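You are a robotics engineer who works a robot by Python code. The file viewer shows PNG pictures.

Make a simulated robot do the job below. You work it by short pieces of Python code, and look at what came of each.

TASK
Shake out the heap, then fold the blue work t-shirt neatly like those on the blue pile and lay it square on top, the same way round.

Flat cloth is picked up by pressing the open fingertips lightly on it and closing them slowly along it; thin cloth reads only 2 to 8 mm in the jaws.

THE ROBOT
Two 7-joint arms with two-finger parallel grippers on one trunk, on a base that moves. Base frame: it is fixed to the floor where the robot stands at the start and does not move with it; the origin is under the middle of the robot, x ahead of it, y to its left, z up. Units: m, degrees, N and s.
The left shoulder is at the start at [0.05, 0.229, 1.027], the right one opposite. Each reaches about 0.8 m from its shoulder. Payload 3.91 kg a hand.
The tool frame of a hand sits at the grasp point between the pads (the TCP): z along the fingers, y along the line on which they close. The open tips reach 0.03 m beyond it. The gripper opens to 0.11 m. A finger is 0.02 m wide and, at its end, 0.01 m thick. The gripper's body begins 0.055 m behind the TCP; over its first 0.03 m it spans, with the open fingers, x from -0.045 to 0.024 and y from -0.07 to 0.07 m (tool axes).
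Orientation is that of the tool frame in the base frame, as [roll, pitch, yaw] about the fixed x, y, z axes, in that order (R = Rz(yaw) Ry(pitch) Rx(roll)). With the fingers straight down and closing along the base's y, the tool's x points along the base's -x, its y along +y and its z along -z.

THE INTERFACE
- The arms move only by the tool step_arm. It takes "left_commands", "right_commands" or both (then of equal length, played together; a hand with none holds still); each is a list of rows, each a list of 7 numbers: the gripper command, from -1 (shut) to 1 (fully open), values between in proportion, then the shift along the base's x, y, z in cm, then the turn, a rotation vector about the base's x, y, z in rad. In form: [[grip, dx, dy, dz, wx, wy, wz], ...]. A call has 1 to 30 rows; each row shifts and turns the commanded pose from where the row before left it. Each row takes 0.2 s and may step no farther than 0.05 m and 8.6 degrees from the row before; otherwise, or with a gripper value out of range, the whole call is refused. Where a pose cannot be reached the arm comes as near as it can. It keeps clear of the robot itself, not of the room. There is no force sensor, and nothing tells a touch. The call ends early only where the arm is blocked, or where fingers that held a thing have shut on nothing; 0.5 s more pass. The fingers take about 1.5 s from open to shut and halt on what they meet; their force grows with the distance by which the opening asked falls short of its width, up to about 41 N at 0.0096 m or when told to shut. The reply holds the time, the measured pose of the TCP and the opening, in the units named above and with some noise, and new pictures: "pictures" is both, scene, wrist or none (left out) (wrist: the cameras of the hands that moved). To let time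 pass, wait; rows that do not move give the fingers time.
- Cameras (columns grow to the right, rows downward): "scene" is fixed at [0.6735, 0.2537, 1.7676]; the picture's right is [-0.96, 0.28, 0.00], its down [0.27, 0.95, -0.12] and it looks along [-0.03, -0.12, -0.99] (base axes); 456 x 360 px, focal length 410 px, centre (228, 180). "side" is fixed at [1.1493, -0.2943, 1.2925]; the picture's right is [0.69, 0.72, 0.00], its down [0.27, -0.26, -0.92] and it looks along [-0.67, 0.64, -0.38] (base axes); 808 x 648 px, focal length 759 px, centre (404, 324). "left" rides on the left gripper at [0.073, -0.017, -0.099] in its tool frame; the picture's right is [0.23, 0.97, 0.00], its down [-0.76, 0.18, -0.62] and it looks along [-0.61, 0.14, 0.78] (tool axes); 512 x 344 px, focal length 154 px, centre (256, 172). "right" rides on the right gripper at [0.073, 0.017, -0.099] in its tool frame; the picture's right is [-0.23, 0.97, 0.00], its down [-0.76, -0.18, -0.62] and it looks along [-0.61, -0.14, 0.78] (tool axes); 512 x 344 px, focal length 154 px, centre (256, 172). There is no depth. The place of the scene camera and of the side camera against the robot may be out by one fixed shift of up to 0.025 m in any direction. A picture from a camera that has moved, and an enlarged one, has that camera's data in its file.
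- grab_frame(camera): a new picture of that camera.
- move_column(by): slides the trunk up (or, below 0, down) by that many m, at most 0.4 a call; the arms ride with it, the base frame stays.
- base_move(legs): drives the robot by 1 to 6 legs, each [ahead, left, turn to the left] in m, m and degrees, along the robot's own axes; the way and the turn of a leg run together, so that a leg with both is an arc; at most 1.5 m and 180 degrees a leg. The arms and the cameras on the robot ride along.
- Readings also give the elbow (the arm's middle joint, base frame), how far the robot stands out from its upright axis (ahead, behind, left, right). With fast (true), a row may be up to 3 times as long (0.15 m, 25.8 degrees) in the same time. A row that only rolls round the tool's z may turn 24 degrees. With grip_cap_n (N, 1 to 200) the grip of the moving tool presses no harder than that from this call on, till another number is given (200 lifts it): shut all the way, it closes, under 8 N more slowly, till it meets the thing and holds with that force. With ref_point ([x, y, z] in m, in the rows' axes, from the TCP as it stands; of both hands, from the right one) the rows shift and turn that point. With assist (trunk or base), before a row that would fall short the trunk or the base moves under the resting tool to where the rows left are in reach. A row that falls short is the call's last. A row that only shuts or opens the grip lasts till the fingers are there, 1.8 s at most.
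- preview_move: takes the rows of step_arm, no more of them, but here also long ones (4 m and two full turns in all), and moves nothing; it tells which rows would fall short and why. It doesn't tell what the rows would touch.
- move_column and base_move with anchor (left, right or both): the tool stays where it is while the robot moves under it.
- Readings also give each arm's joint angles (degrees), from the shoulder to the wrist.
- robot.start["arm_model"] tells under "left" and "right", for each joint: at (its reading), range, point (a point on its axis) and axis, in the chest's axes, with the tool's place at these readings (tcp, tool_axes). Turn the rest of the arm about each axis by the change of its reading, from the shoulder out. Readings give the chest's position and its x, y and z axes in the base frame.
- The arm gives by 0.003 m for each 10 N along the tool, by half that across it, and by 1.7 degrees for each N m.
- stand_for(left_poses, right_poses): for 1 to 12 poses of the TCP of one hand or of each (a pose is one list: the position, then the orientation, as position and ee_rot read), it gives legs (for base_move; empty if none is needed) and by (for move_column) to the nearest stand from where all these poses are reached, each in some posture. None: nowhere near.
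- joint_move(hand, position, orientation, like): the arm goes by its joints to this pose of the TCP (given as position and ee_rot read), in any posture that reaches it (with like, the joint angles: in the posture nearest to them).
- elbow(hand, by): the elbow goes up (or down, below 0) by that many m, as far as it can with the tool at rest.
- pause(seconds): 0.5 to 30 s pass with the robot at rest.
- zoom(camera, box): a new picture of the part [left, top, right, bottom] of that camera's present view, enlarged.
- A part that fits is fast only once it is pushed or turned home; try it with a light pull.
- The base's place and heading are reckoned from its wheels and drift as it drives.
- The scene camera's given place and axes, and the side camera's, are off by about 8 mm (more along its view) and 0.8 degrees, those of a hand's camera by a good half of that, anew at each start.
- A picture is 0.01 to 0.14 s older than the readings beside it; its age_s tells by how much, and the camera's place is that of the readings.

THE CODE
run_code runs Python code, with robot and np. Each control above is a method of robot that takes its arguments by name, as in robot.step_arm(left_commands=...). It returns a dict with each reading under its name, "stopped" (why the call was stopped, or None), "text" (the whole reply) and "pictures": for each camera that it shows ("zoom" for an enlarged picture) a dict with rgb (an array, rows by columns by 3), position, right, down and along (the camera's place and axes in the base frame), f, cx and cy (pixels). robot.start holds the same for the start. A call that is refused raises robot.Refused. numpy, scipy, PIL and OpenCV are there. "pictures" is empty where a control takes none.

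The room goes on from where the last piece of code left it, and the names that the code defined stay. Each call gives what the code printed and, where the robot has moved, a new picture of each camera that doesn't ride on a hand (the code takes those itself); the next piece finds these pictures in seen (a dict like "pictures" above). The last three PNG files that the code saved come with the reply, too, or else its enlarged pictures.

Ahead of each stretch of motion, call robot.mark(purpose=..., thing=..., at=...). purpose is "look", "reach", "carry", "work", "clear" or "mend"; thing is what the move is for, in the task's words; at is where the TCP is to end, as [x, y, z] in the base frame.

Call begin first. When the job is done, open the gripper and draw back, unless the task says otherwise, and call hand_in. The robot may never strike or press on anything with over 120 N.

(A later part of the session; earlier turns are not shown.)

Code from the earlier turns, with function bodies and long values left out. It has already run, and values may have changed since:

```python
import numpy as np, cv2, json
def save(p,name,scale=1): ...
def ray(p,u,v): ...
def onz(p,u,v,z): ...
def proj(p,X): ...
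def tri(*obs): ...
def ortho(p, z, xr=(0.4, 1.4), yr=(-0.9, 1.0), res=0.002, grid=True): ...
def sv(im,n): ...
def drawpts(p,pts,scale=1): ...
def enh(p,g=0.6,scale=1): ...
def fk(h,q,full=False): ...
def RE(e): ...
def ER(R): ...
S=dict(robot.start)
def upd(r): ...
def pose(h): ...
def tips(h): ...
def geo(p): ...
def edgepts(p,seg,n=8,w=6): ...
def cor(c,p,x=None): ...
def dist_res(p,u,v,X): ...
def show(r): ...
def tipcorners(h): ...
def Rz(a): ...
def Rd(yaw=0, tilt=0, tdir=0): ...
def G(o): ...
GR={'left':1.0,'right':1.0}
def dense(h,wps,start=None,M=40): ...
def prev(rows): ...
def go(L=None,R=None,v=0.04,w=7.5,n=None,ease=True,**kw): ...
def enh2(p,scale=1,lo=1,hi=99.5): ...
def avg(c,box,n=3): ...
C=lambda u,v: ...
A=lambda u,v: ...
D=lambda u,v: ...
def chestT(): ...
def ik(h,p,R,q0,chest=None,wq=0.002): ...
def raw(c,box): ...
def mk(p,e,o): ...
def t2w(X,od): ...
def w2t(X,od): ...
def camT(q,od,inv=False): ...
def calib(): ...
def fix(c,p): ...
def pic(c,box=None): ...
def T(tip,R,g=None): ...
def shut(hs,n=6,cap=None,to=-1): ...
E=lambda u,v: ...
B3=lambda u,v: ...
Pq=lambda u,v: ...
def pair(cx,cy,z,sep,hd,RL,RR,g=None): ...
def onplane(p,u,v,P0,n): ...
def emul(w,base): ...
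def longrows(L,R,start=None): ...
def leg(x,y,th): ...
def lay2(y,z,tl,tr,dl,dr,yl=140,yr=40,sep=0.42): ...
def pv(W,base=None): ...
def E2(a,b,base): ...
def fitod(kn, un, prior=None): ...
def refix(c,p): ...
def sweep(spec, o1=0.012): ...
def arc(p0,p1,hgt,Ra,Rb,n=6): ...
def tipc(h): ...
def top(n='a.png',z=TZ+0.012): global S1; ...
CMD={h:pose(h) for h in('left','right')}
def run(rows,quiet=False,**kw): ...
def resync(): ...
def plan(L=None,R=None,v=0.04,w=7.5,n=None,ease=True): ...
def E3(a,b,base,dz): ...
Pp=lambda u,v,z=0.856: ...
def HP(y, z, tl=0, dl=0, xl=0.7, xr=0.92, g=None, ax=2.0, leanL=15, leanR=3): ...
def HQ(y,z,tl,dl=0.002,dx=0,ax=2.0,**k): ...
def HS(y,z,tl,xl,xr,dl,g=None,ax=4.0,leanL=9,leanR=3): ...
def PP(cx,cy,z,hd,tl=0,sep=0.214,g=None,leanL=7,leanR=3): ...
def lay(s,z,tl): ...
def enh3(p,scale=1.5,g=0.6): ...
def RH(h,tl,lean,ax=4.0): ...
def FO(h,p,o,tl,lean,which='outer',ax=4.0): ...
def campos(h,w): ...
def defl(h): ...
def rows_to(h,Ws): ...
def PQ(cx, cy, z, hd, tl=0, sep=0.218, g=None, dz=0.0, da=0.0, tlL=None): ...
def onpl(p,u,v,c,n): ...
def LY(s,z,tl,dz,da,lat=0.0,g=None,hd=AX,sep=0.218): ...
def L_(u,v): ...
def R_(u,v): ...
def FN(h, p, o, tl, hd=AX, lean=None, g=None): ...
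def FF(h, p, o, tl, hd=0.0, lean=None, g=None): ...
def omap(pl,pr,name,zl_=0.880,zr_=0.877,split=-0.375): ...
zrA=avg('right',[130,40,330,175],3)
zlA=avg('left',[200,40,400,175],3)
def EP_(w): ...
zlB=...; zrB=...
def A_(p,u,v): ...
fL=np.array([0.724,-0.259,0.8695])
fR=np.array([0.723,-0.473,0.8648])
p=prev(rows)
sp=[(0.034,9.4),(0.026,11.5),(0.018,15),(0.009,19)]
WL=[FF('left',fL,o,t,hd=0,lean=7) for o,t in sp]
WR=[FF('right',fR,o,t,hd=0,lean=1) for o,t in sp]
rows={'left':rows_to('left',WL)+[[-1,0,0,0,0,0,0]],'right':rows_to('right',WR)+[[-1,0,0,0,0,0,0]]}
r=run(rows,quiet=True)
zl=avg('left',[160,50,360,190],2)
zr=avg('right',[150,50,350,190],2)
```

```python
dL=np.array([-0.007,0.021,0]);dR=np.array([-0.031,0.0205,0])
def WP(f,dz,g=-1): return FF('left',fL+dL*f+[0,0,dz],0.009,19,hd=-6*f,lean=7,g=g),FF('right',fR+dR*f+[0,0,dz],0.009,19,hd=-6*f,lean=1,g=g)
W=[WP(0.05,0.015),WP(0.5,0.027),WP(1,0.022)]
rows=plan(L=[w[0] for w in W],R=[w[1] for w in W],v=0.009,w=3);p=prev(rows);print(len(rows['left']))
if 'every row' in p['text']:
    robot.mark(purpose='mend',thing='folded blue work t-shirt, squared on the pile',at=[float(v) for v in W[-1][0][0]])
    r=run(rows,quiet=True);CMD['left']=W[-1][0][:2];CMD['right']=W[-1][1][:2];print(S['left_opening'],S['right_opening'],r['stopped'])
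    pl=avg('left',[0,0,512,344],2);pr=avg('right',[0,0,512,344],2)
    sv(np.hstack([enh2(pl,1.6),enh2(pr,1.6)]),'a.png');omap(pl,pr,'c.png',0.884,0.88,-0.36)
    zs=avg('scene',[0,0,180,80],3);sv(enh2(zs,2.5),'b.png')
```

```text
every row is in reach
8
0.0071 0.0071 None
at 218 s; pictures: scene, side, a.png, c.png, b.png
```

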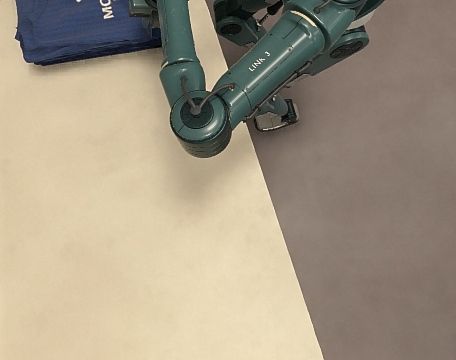

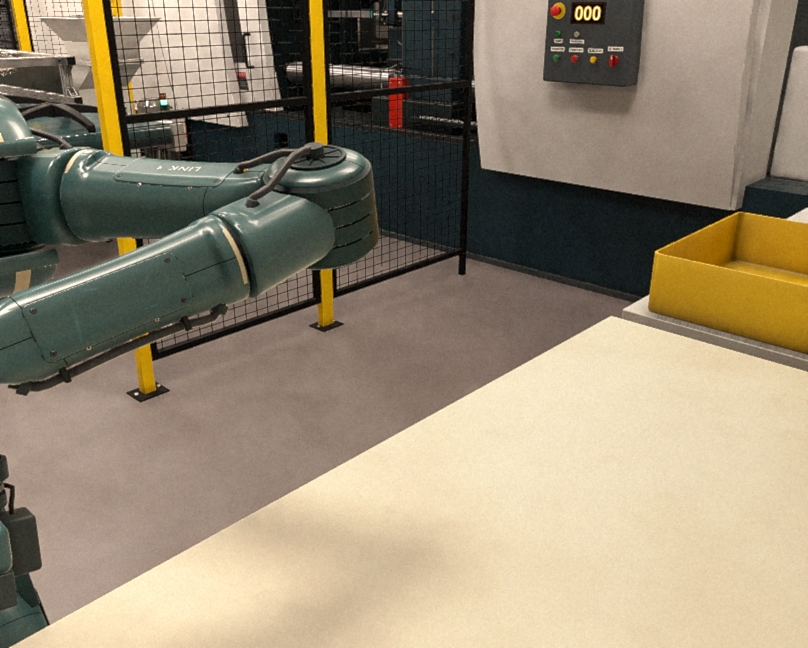

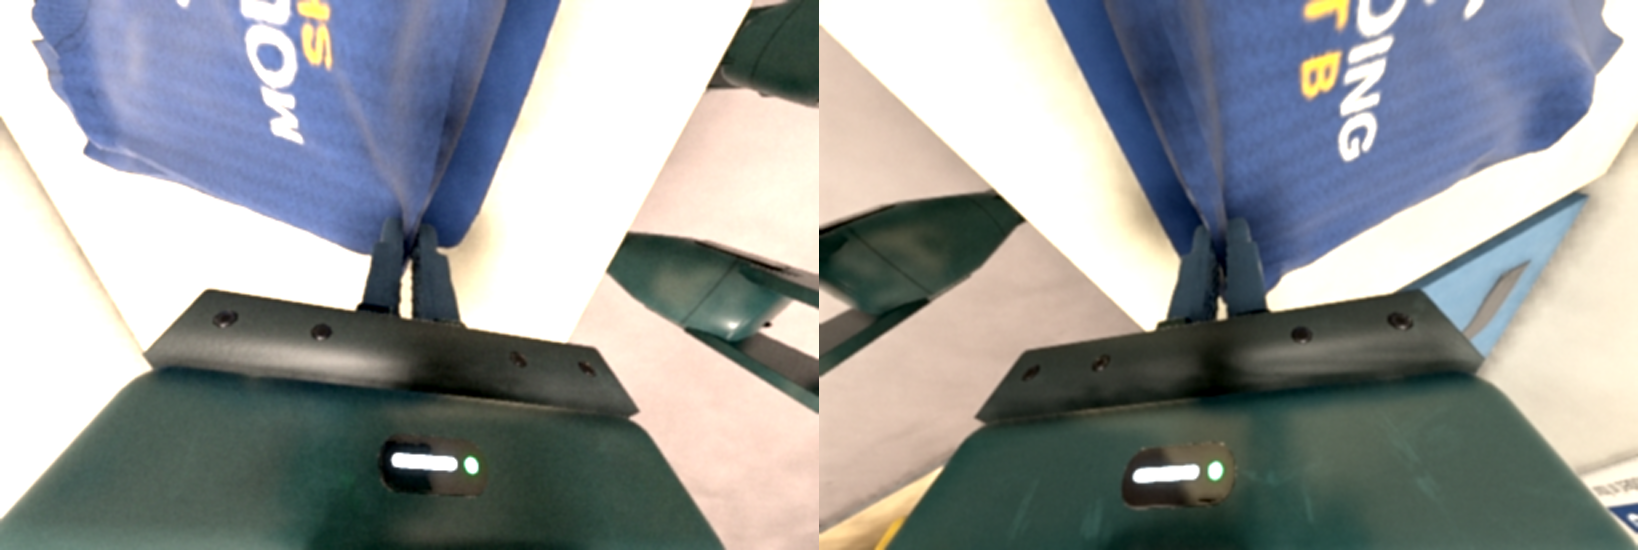

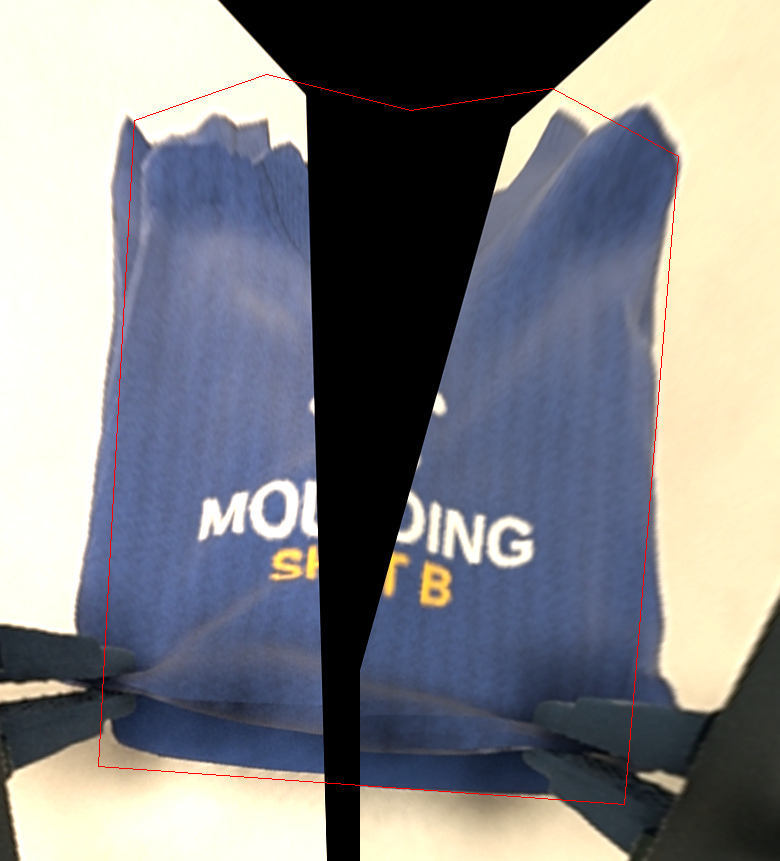

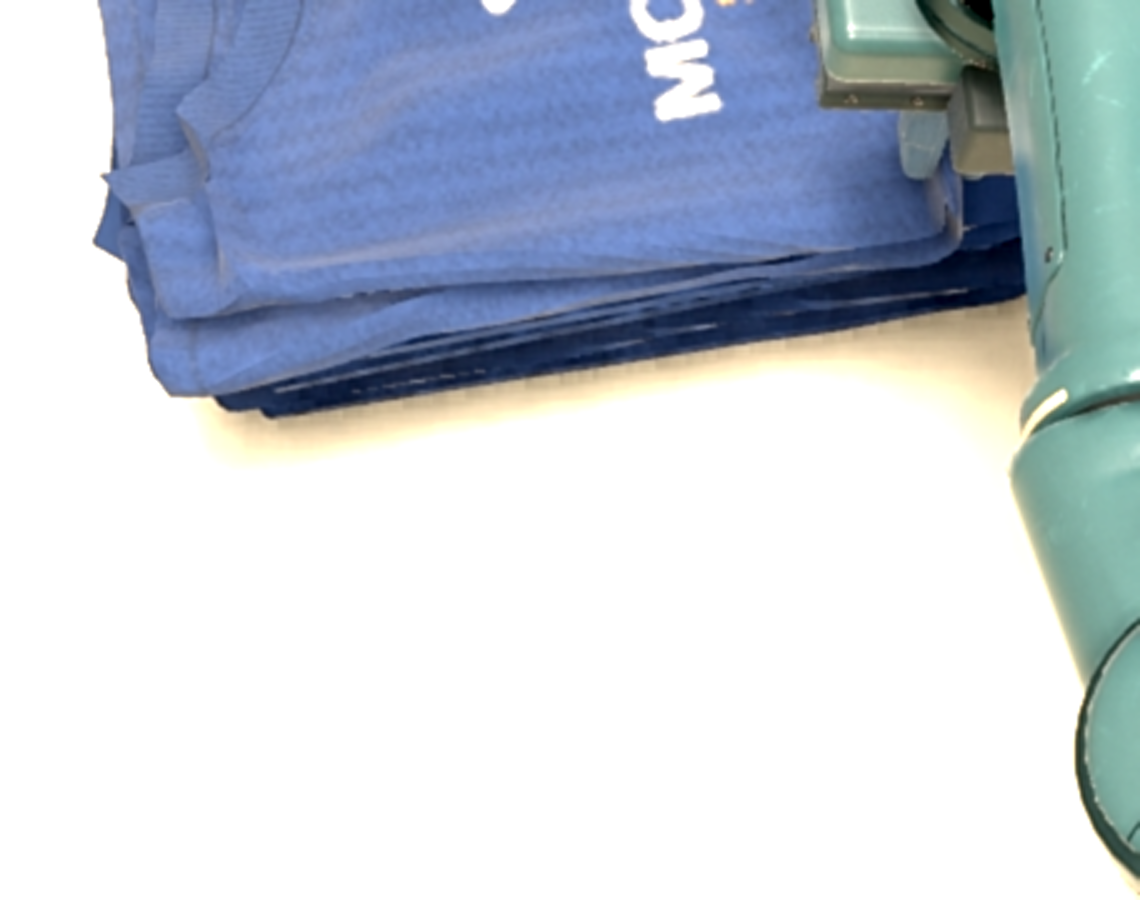

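```python
pL=fL+dL;pR=fR+dR
a,b=WP(1,0.012);a2,b2=WP(1,0.005)
WL=[a,a2]+[FF('left',pL+[0,0,z],o,t,hd=-6,lean=7) for o,t,z in[(0.024,15,0.007),(0.04,11,0.010),(0.052,9,0.018)]]
WR=[b,b2]+[FF('right',pR+[0,0,z],o,t,hd=-6,lean=1) for o,t,z in[(0.024,15,0.007),(0.04,11,0.010),(0.052,9,0.018)]]
r1={'left':rows_to('left',WL),'right':rows_to('right',WR)}
sav=dict(CMD);CMD['left']=WL[-1][:2];CMD['right']=WR[-1][:2];gs=dict(GR);GR['left']=GR['right']=G(0.052)
WL2=[FF('left',pL+[0,0,0.06],0.065,8,hd=-6,lean=7),FF('left',[0.735,-0.235,1.06],0.10,8,hd=-5,lean=4)]
WR2=[FF('right',pR+[0,0,0.06],0.065,8,hd=-6,lean=1),FF('right',[0.715,-0.475,1.06],0.10,8,hd=-5,lean=4)]
r2=plan(L=WL2,R=WR2,v=0.035,w=5);CMD.update(sav);GR.update(gs)
rows={h:r1[h]+r2[h] for h in r1};p=prev(rows);print(len(rows['left']),[round(x[0],2) for x in rows['left']])
if 'every row' in p['text']:
    r=run({h:x[:2] for h,x in rows.items()},quiet=True)
    robot.mark(purpose='clear',thing='folded blue work t-shirt on the blue pile',at=[float(v) for v in WL2[-1][0]])
    r=run({h:x[2:] for h,x in rows.items()})
    pl=avg('left',[0,0,512,344],2);pr=avg('right',[0,0,512,344],2)
    zl=avg('left',[100,0,340,161],3);zr=avg('right',[170,0,410,161],3)
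    sv(np.hstack([enh2(zl,1.6),enh2(zr,1.6)]),'a.png');omap(zl,zr,'c.png',0.880,0.876,-0.365)
    zs=avg('scene',[0,0,180,80],3);sv(enh2(zs,2.5),'b.png')
```

```text
every row is in reach
12 [-1.0, -1.0, -0.56, -0.27, -0.05, 0.03, 0.19, 0.33, 0.47, 0.61, 0.75, 0.82]
stopped: None | t 221.7
left [0.6767, -0.2278, 1.0813] [-171.9, -4.1, -95.4] open 0.0998 q [112.0, 37.3, -86.5, 122.0, -74.0, 90.0, -4.1] elb [0.6401, 0.0869, 1.236]
right [0.6574, -0.4675, 1.0807] [172.3, 4.0, 84.3] open 0.0995 q [130.7, 41.7, -107.5, 123.7, -67.7, 85.4, -13.4] elb [0.5159, -0.7278, 1.2932]
base [0.3169, -0.2875, -5.1] chest [0.3156, -0.2866, 1.1383]
at 222 s; pictures: scene, side, a.png, c.png, b.png
```

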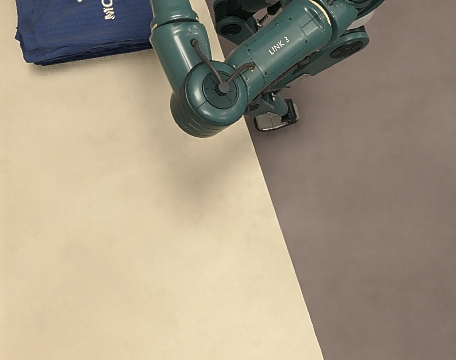

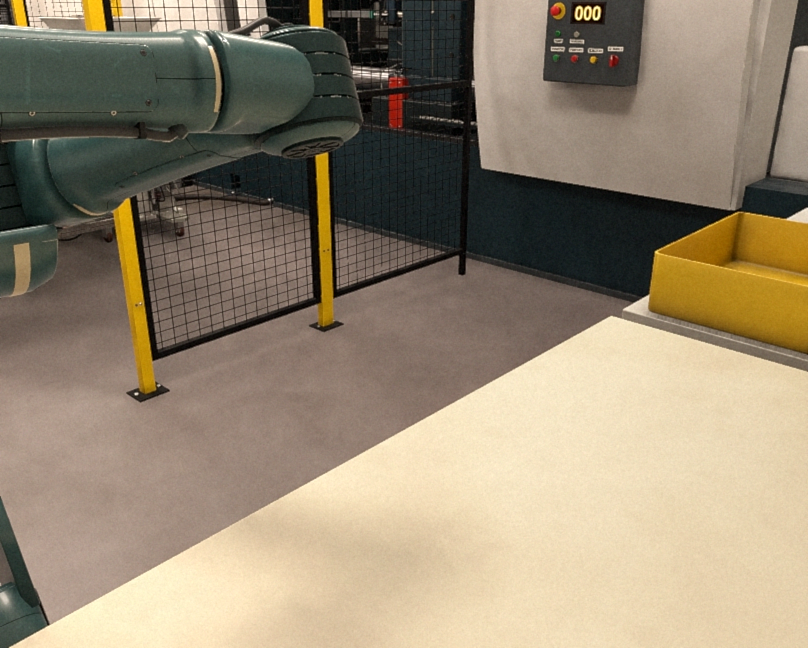

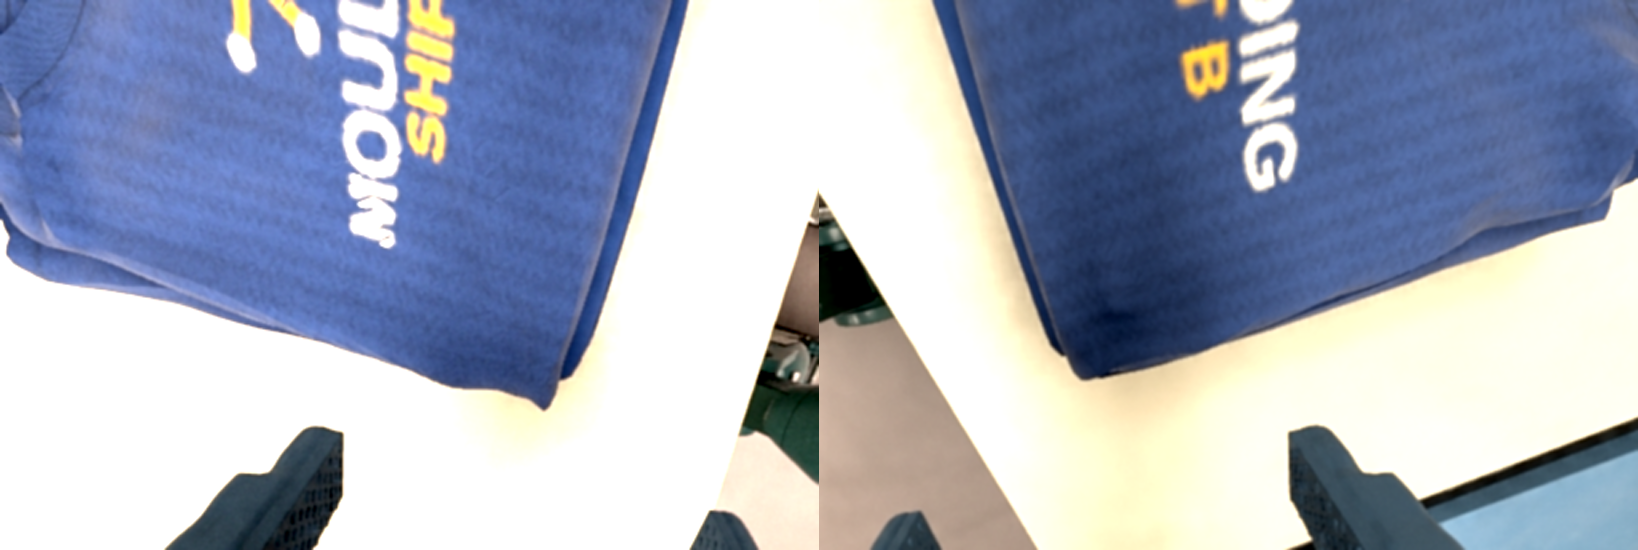

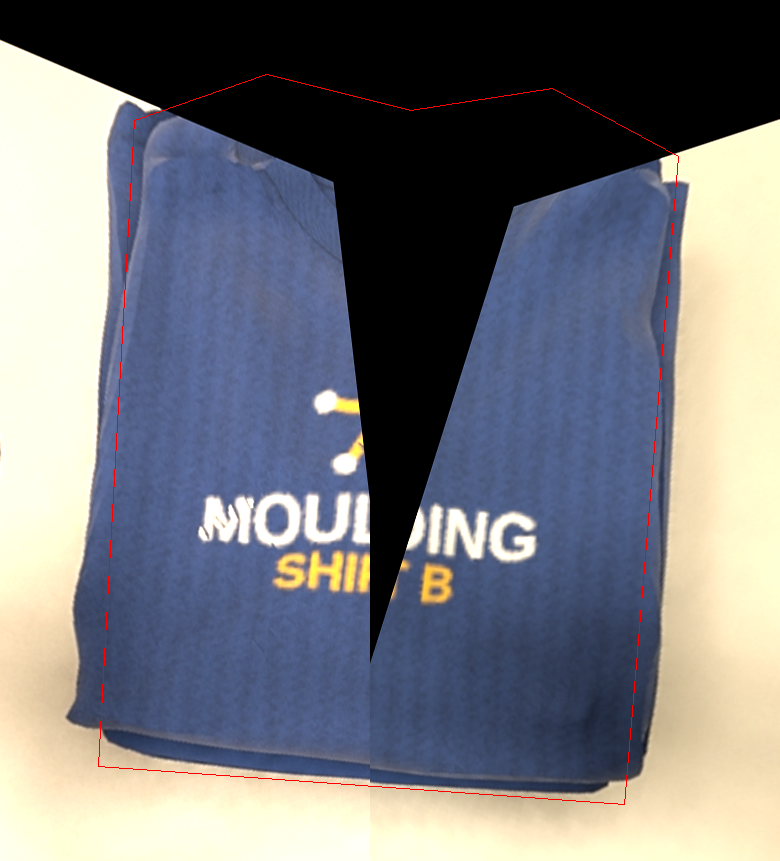

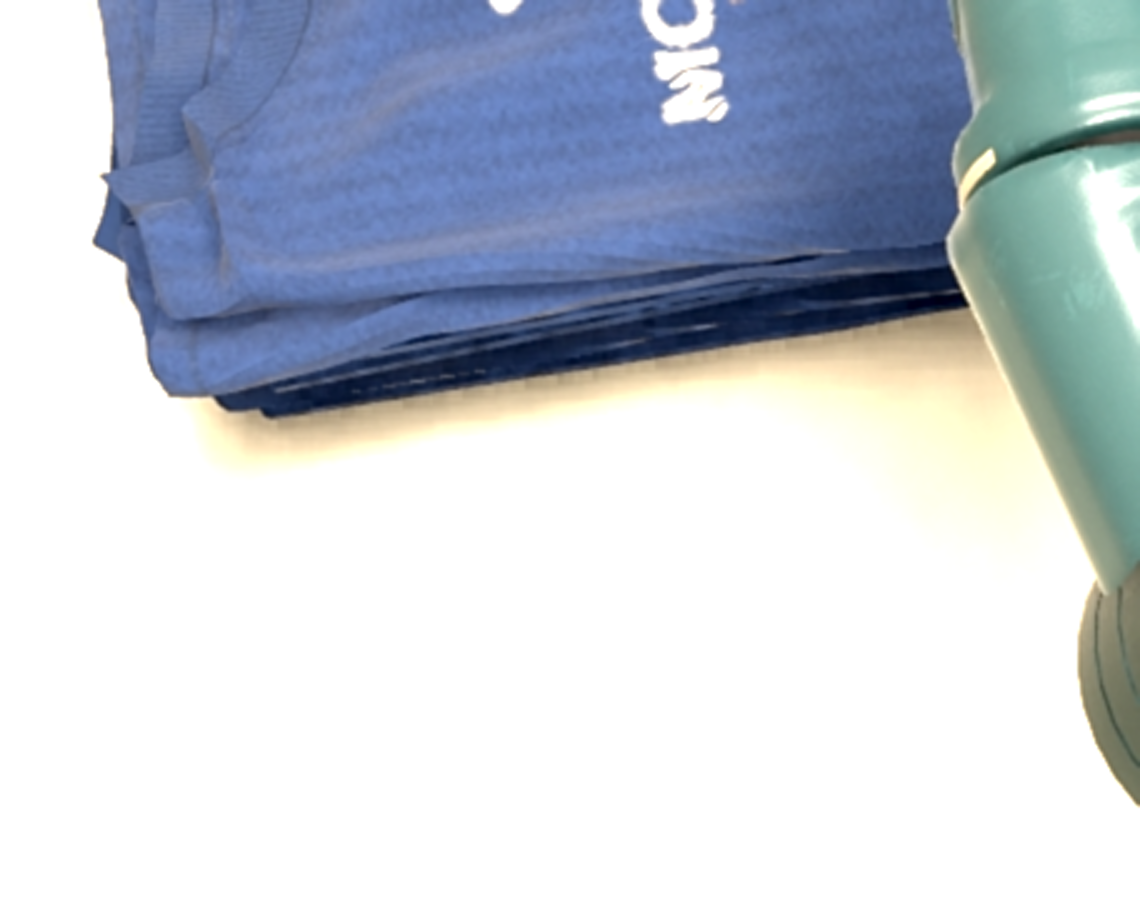

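```python
zl2=avg('left',[50,0,170,100],3);zr2=avg('right',[345,0,465,100],3)
sv(np.hstack([enh2(zl2,1.6),enh2(zr2,1.6)]),'a.png');omap(pl,pr,'c.png',0.880,0.876,-0.365)
sv(np.hstack([cv2.resize(np.asarray(p_['rgb']).astype(np.uint8),None,fx=1.6,fy=1.6,interpolation=cv2.INTER_CUBIC) for p_ in(pl,pr)]),'b.png')
```

```text
at 222 s; pictures: a.png, c.png, b.png
```

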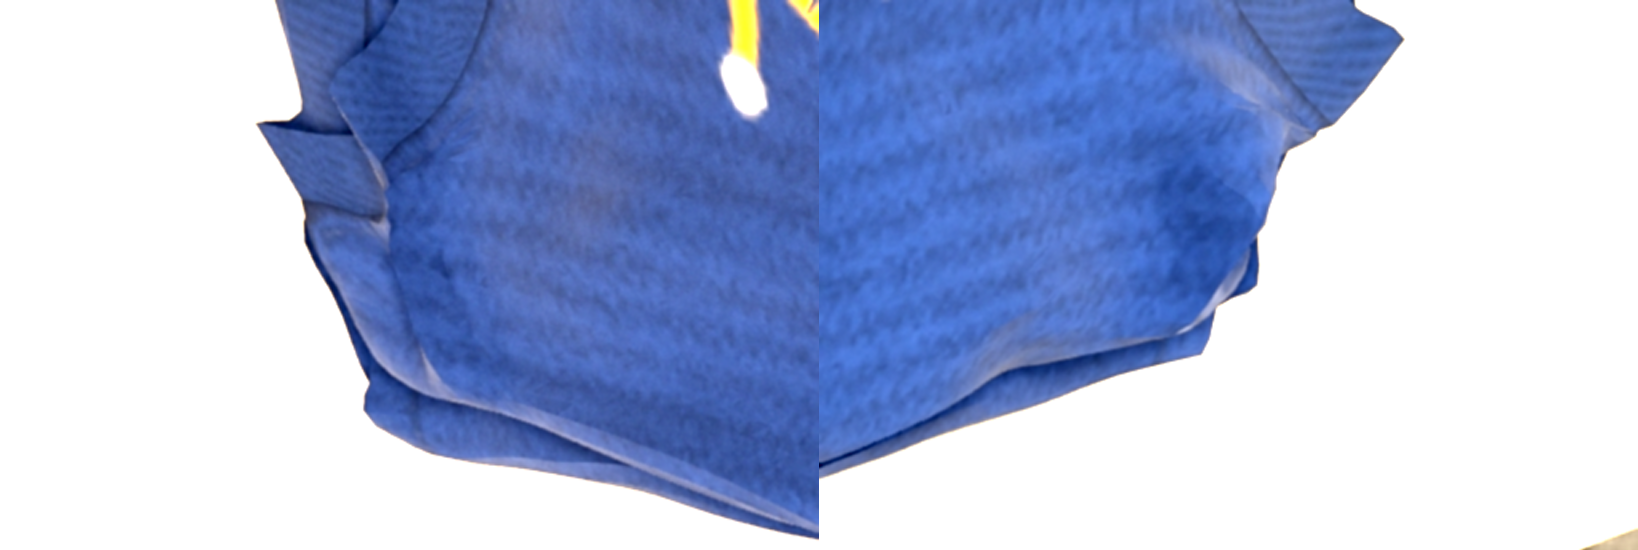

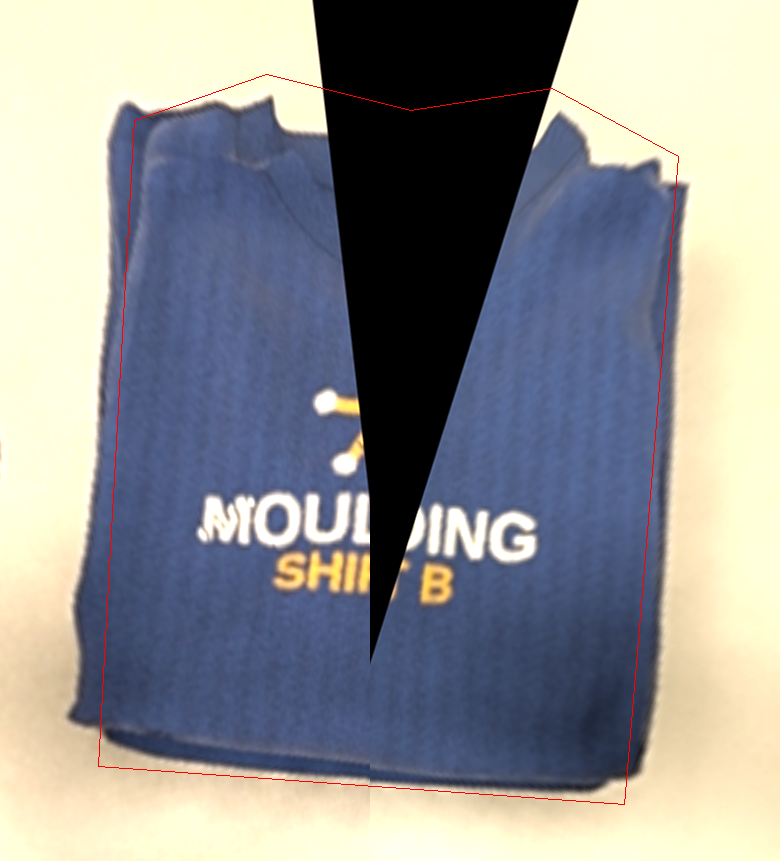

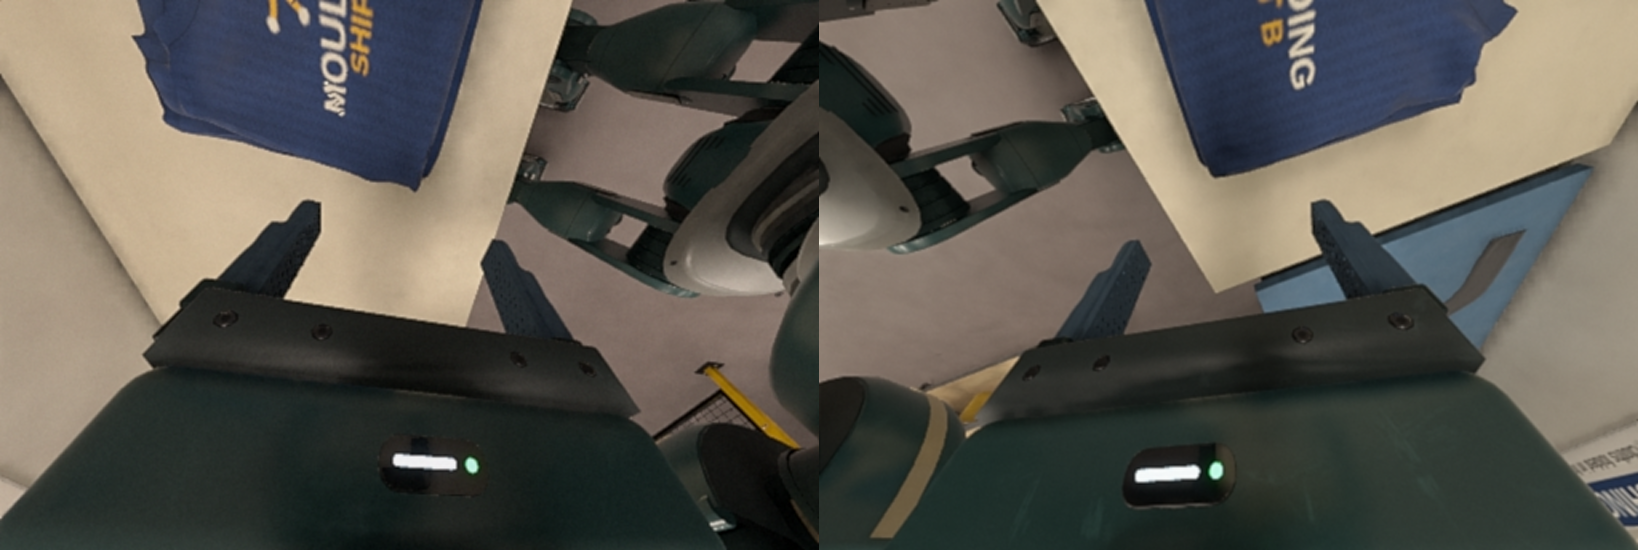

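```python
def tri2(c1,P1,c2,P2):
    A=np.zeros((3,3));b=np.zeros(3)
    for c,P in((c1,P1),(c2,P2)):
        d=np.array(P)-c;d/=np.linalg.norm(d);M=np.eye(3)-np.outer(d,d);A+=M;b+=M@c
    return np.linalg.solve(A,b)
px=lambda u,v,z:[1.05-v*0.0005,-0.18-u*0.0005,z]
cl=campos('right',WP(1,0.022)[1]);ch=np.array(pr['position']);print(cl,ch)
print('R bump',tri2(cl,px(645,105,0.88),ch,px(625,170,0.876)))
print('R collar tip',tri2(cl,px(562,111,0.88),ch,px(561,113,0.876)))
for n,a,b in[('collar kink',(183,108),(333,82)),('ridge',(213,182),(388,190)),('collar tip',(103,175),(258,123)),('M',(668,120),None)]:
    if b: print(n,*tri((zs,a[0]/2.5,a[1]/2.5),(zl2,b[0]/1.6,b[1]/1.6)))
```

```text
[ 0.6656 -0.3741  1.01  ] [ 0.6704 -0.3902  1.1782]
R bump [ 0.9403 -0.4822  0.902 ]
R collar tip [ 0.9854 -0.4587  0.8836]
collar kink [ 0.9639 -0.3259  0.8868] [0.0026, 0.0026]
ridge [ 0.9637 -0.3031  0.8775] [0.0043, 0.0043]
collar tip [ 0.9999 -0.3142  0.8785] [0.0032, 0.0032]
at 222 s; pictures: none, as the robot has not moved
```

```python
WR=[FF('right',[0.86,-0.48,1.02],0.06,14,hd=-5,lean=3),FF('right',[0.965,-0.483,0.945],0.04,16,hd=-5,lean=2)]
Wt=[FF('right',[0.965,-0.483,0.866],0.04,16,hd=-5,lean=2),FF('right',[0.995,-0.485,0.875],0.02,18,hd=-5,lean=2)]
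rows=plan(R=WR,v=0.035,w=5);p=prev(rows)
pp_=robot.preview_move(right_commands=rows['right']+plan(R=[WR[-1]]+Wt,v=0.04)['right'][0:0]+[[0,0,0,-4,0,0,0],[0,0,0,-4,0,0,0],[0,3,0,0,0,0,0]]);print(pp_['text'])
if 'every row' in p['text']:
    robot.mark(purpose='mend',thing='right shoulder of the folded blue work t-shirt',at=[float(v) for v in WR[-1][0]])
    r=run(rows)
    zr=avg('right',[150,30,350,165],3);sv(enh2(zr,2.2),'a.png');pr1=pic('right')
    sv(np.clip(ortho(zr,0.88,xr=(0.86,1.04),yr=(-0.56,-0.38),res=0.00025).astype(float)*1.5,0,255).astype(np.uint8),'c.png')
```

```text
every row is in reach
every row is in reach
stopped: None | t 224.3
left [0.6765, -0.2277, 1.0816] [-171.9, -4.1, -95.4] open 0.0998 q [112.0, 37.3, -86.5, 122.0, -74.0, 90.0, -4.1] elb [0.64, 0.087, 1.2371]
right [0.9341, -0.479, 0.9652] [164.4, 1.9, 84.2] open 0.0397 q [102.8, 18.0, -113.0, 62.8, -82.7, 69.0, -45.7] elb [0.6319, -0.624, 1.1979]
base [0.3169, -0.2875, -5.1] chest [0.3155, -0.2867, 1.1386]
at 224 s; pictures: scene, side, a.png, c.png
```

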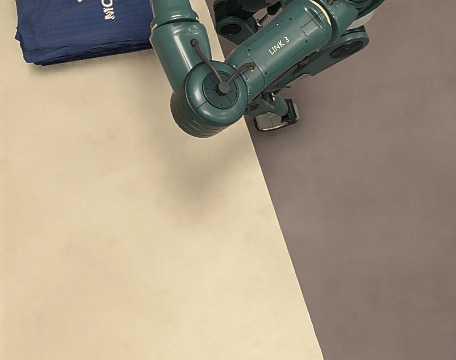

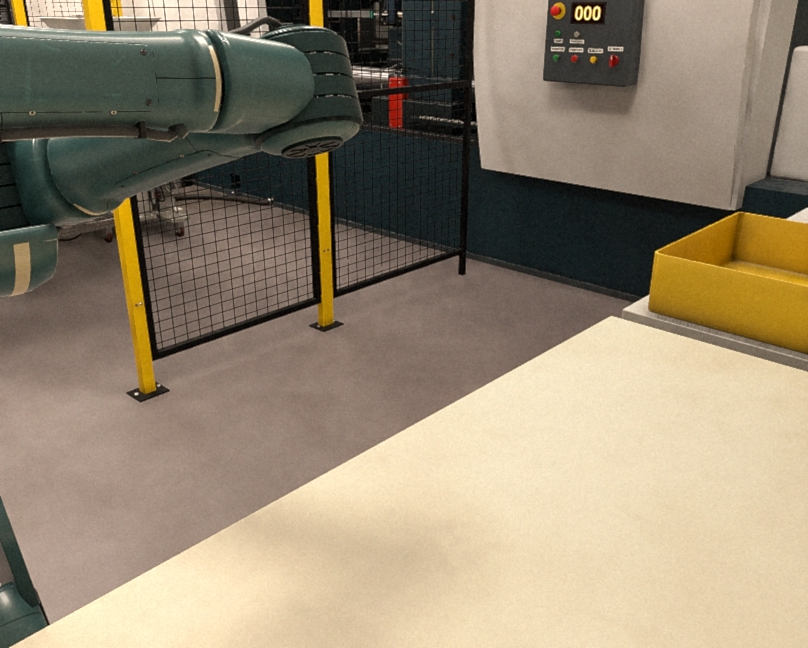

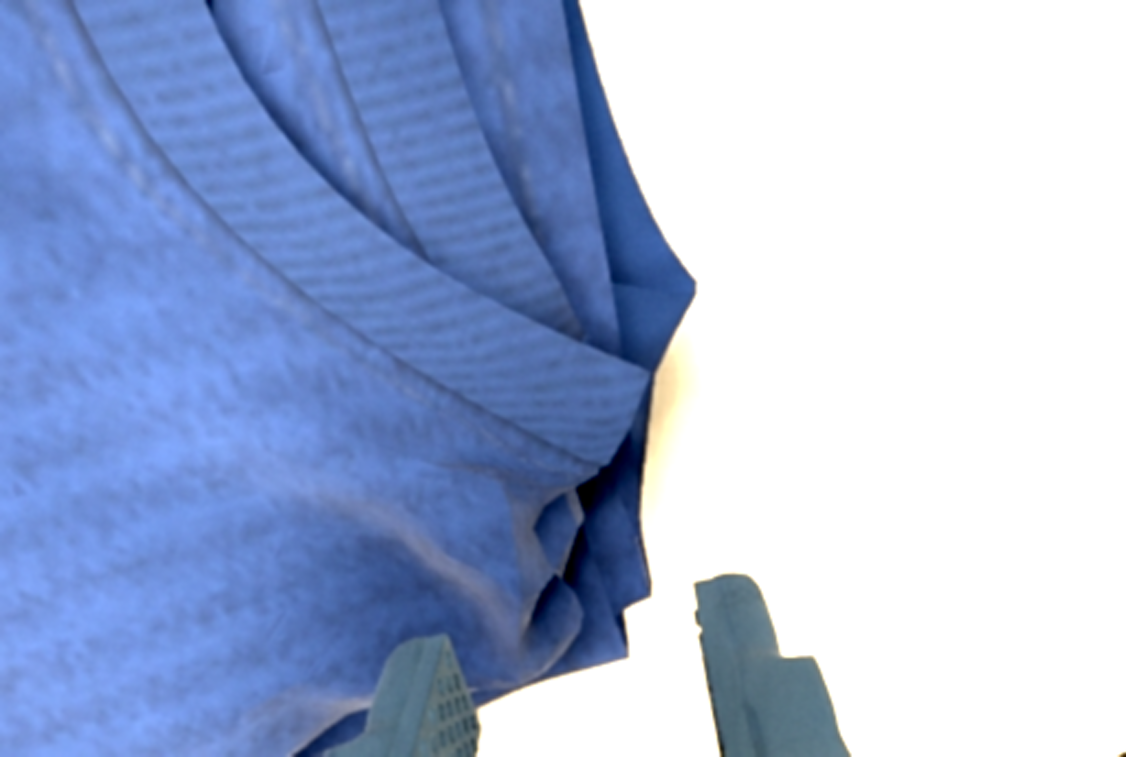

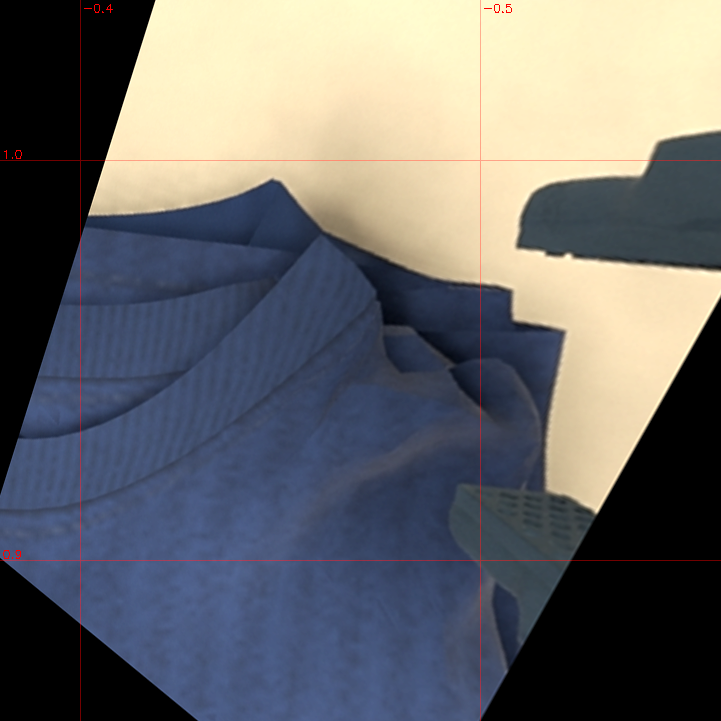

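```python
n0=np.array([0.946,-0.486,0.863])
WR=[FN('right',n0+[0.003,0,0.035],0.04,16,hd=-8,lean=1),FN('right',n0,0.04,16,hd=-8,lean=1)]
robot.mark(purpose='mend',thing='right shoulder of the folded blue work t-shirt',at=[float(v) for v in WR[-1][0]])
r=go(R=WR,v=0.02,quiet=True);CMD['right']=WR[-1][:2];defl('right')
zr=avg('right',[150,50,350,185],2);sv(enh2(zr,2.0),'a.png')
```

```text
right defl mm [1.8 0.1 0.1] deg [-0.05 -0.09 -0.12] tips [array([ 0.9482, -0.486 ,  0.8631]), array([ 0.9952, -0.4927,  0.8768])]
at 226 s; pictures: scene, side, a.png
```

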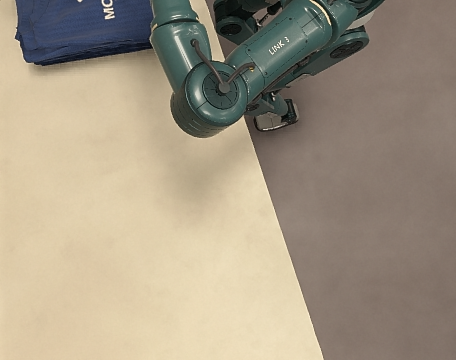

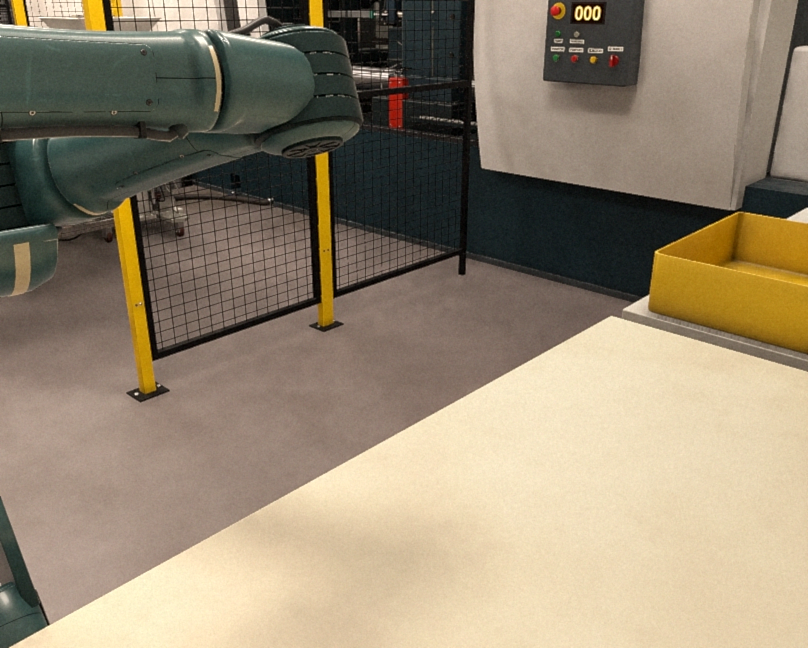

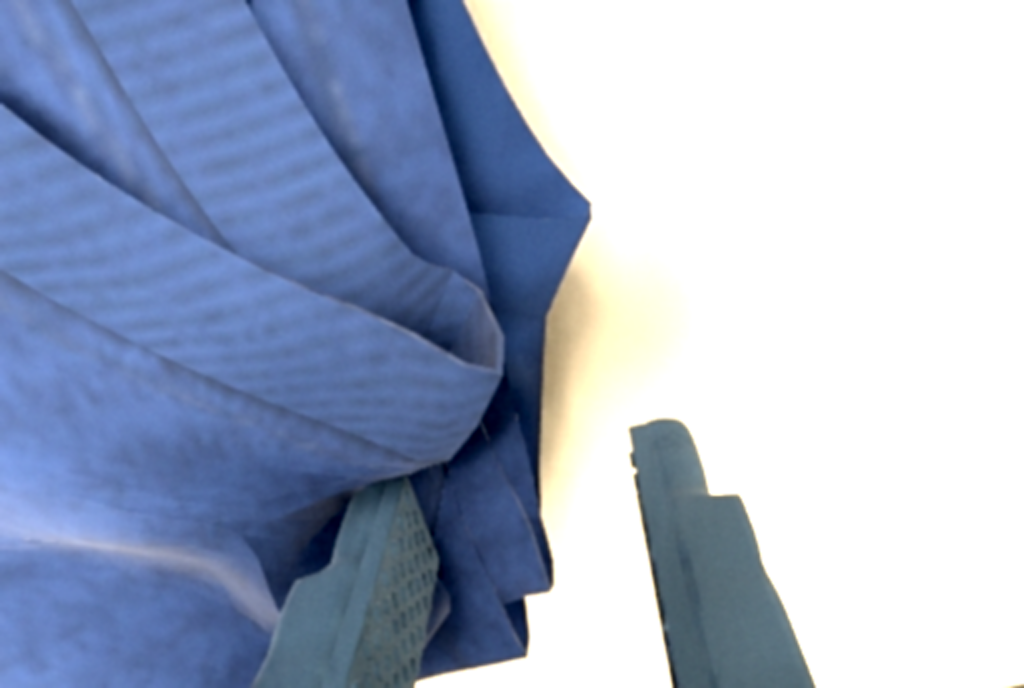

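```python
n1=n0+[0.001,0,-0.0032]
w=FN('right',n1,0.04,16,hd=-8,lean=1);r=go(R=[w],n=1,quiet=True);CMD['right']=w[:2];defl('right')
dz=pose('right')[0][2]-w[0][2]
if dz<0.0008: n1=n1+[0,0,-0.0015]
if dz>0.002: n1=n1+[0,0,dz-0.0016]
WR=[FN('right',n1+[0.006,-0.0005,0],0.04,16,hd=-8,lean=1),FN('right',n1+[0.021,-0.002,-0.0005],0.04,16,hd=-8,lean=1)]
r=go(R=WR,v=0.007,quiet=True);CMD['right']=WR[-1][:2];defl('right')
zr=avg('right',[130,50,330,185],2);sv(enh2(zr,2.0),'a.png')
```

```text
right defl mm [ 1.  -0.   2.7] deg [-0.04  0.01 -0.22] tips [array([ 0.9482, -0.486 ,  0.8625]), array([ 0.9954, -0.4928,  0.8762])]
right defl mm [-0.2  0.4  0.8] deg [ 0.02  0.4  -0.13] tips [array([ 0.9676, -0.4876,  0.8613]), array([ 1.0152, -0.4944,  0.8747])]
at 228 s; pictures: scene, side, a.png
```

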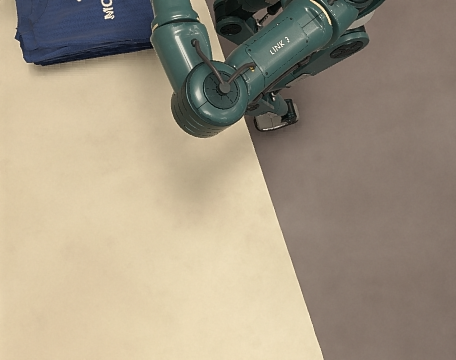

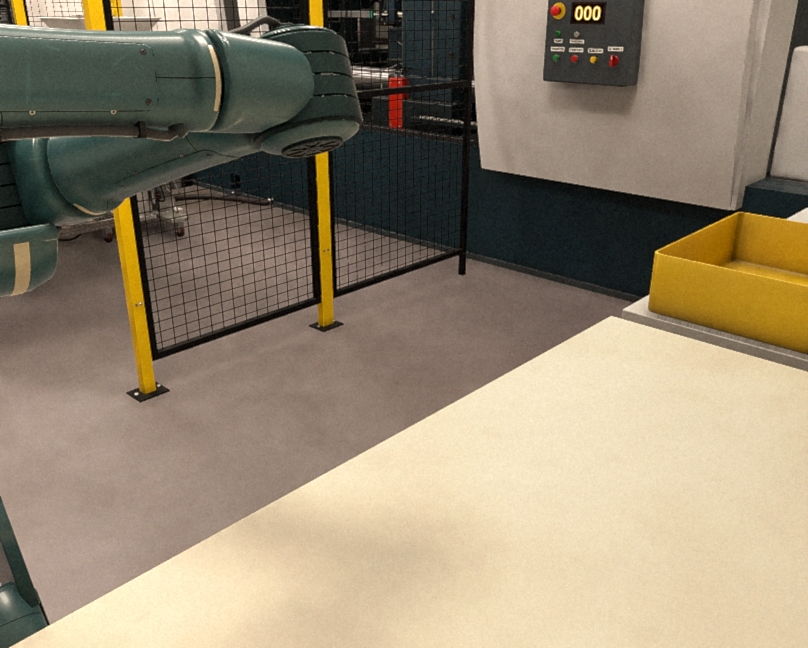

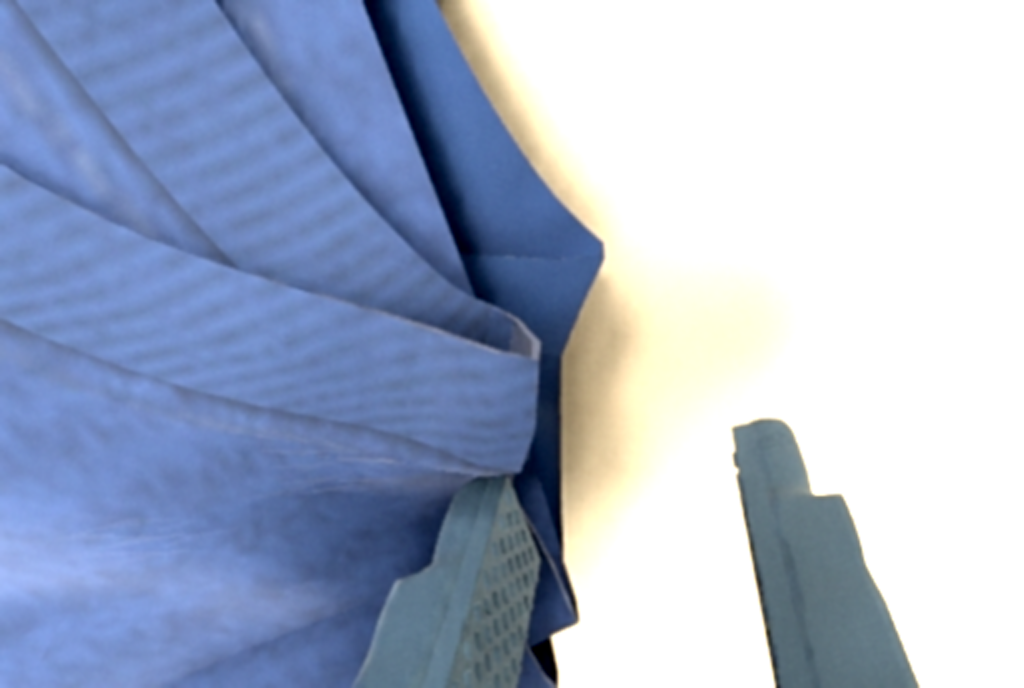

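```python
n2=n1+[0.021,-0.002,0]
WR=[FN('right',n2+[0.003,0,0.02],0.04,16,hd=-8,lean=1),FN('right',n2+[-0.01,0,0.08],0.055,14,hd=-7,lean=1),FN('right',[0.79,-0.47,1.07],0.10,6,hd=-5,lean=-6)]
rows=plan(R=WR,v=0.035,w=5);p=prev(rows)
if 'every row' in p['text']:
    robot.mark(purpose='clear',thing='folded blue work t-shirt on the blue pile',at=[float(v) for v in WR[-1][0]])
    r=run(rows)
    zr=avg('right',[130,0,400,180],3);sv(enh2(zr,2.2),'a.png');pl=avg('left',[0,0,512,344],2);omap(pl,zr,'c.png',0.880,0.876,-0.345)
```

```text
every row is in reach
stopped: None | t 229.9
left [0.6767, -0.2278, 1.0818] [-172.0, -4.2, -95.4] open 0.0998 q [112.0, 37.3, -86.4, 121.9, -73.8, 90.1, -4.1] elb [0.64, 0.0871, 1.236]
right [0.8427, -0.4781, 1.1043] [174.0, -6.1, 85.3] open 0.0995 q [116.1, 29.7, -103.0, 77.5, -68.2, 86.8, -43.9] elb [0.5839, -0.678, 1.2569]
base [0.3169, -0.2875, -5.1] chest [0.3157, -0.2868, 1.138]
at 230 s; pictures: scene, side, a.png, c.png
```

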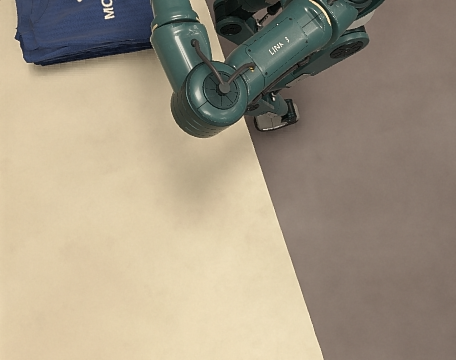

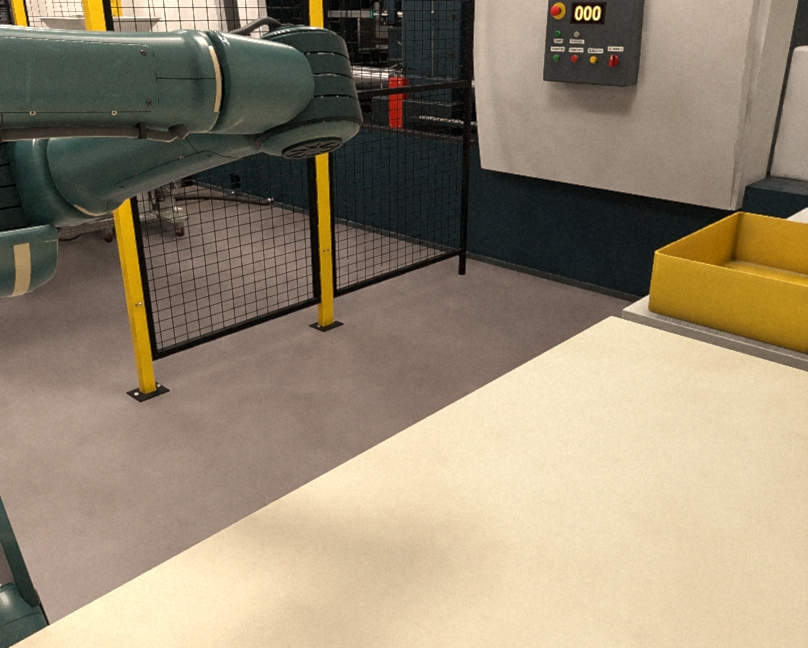

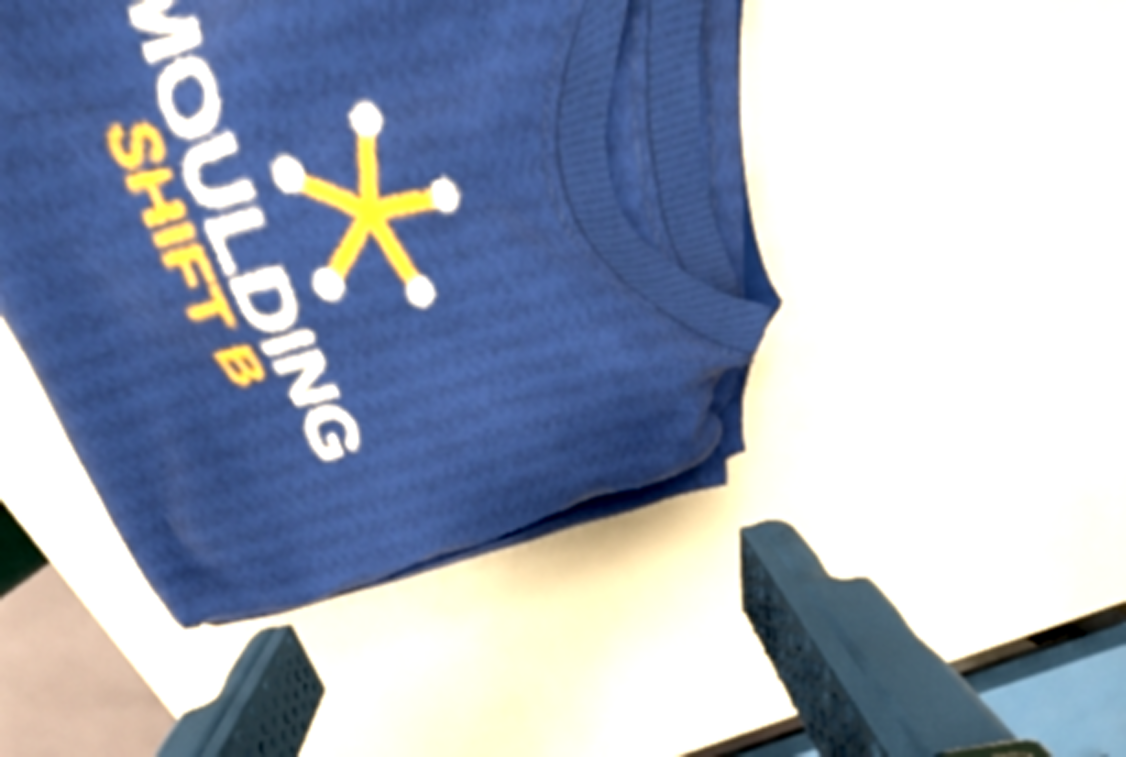

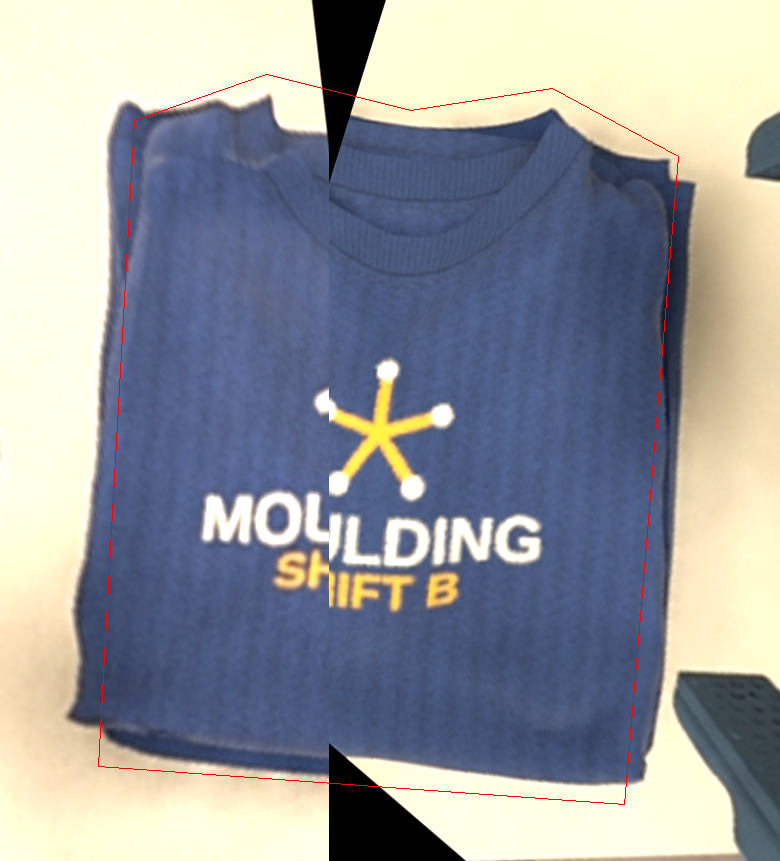

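```python
zl=avg('left',[100,0,340,161],3)
a_=ortho(zl,0.880,xr=(0.66,0.92),yr=(-0.44,-0.22),res=0.0004,grid=False);b_=ortho(zr,0.880,xr=(0.66,0.92),yr=(-0.44,-0.22),res=0.0004,grid=False)
sv(np.clip(np.hstack([a_,b_]).astype(float)*1.4,0,255).astype(np.uint8),'a.png')
for n,a,b in[('dot L',(241,52),(366,120)),('dot LL',(307,35),(289,175)),('S',(426,138),(135,143)),('O',(372,147),(188,97)),('H',(428,92),(163,200))]:
    X,e=tri((zl,a[0]/1.6,a[1]/1.6),(zr,b[0]/2.2,b[1]/2.2));print(n,X.round(3),e)
zr3=avg('right',[270,50,340,125],3);sv(enh2(zr3,1.8),'b.png')
```

```text
dot L [ 0.846 -0.343  0.884] [0.0017, 0.0017]
dot LL [ 0.812 -0.351  0.892] [0.0015, 0.0015]
S [ 0.762 -0.325  0.887] [0.0011, 0.0011]
O [ 0.787 -0.318  0.886] [0.0015, 0.0015]
H [ 0.762 -0.341  0.886] [0.0019, 0.0019]
at 230 s; pictures: a.png, b.png
```

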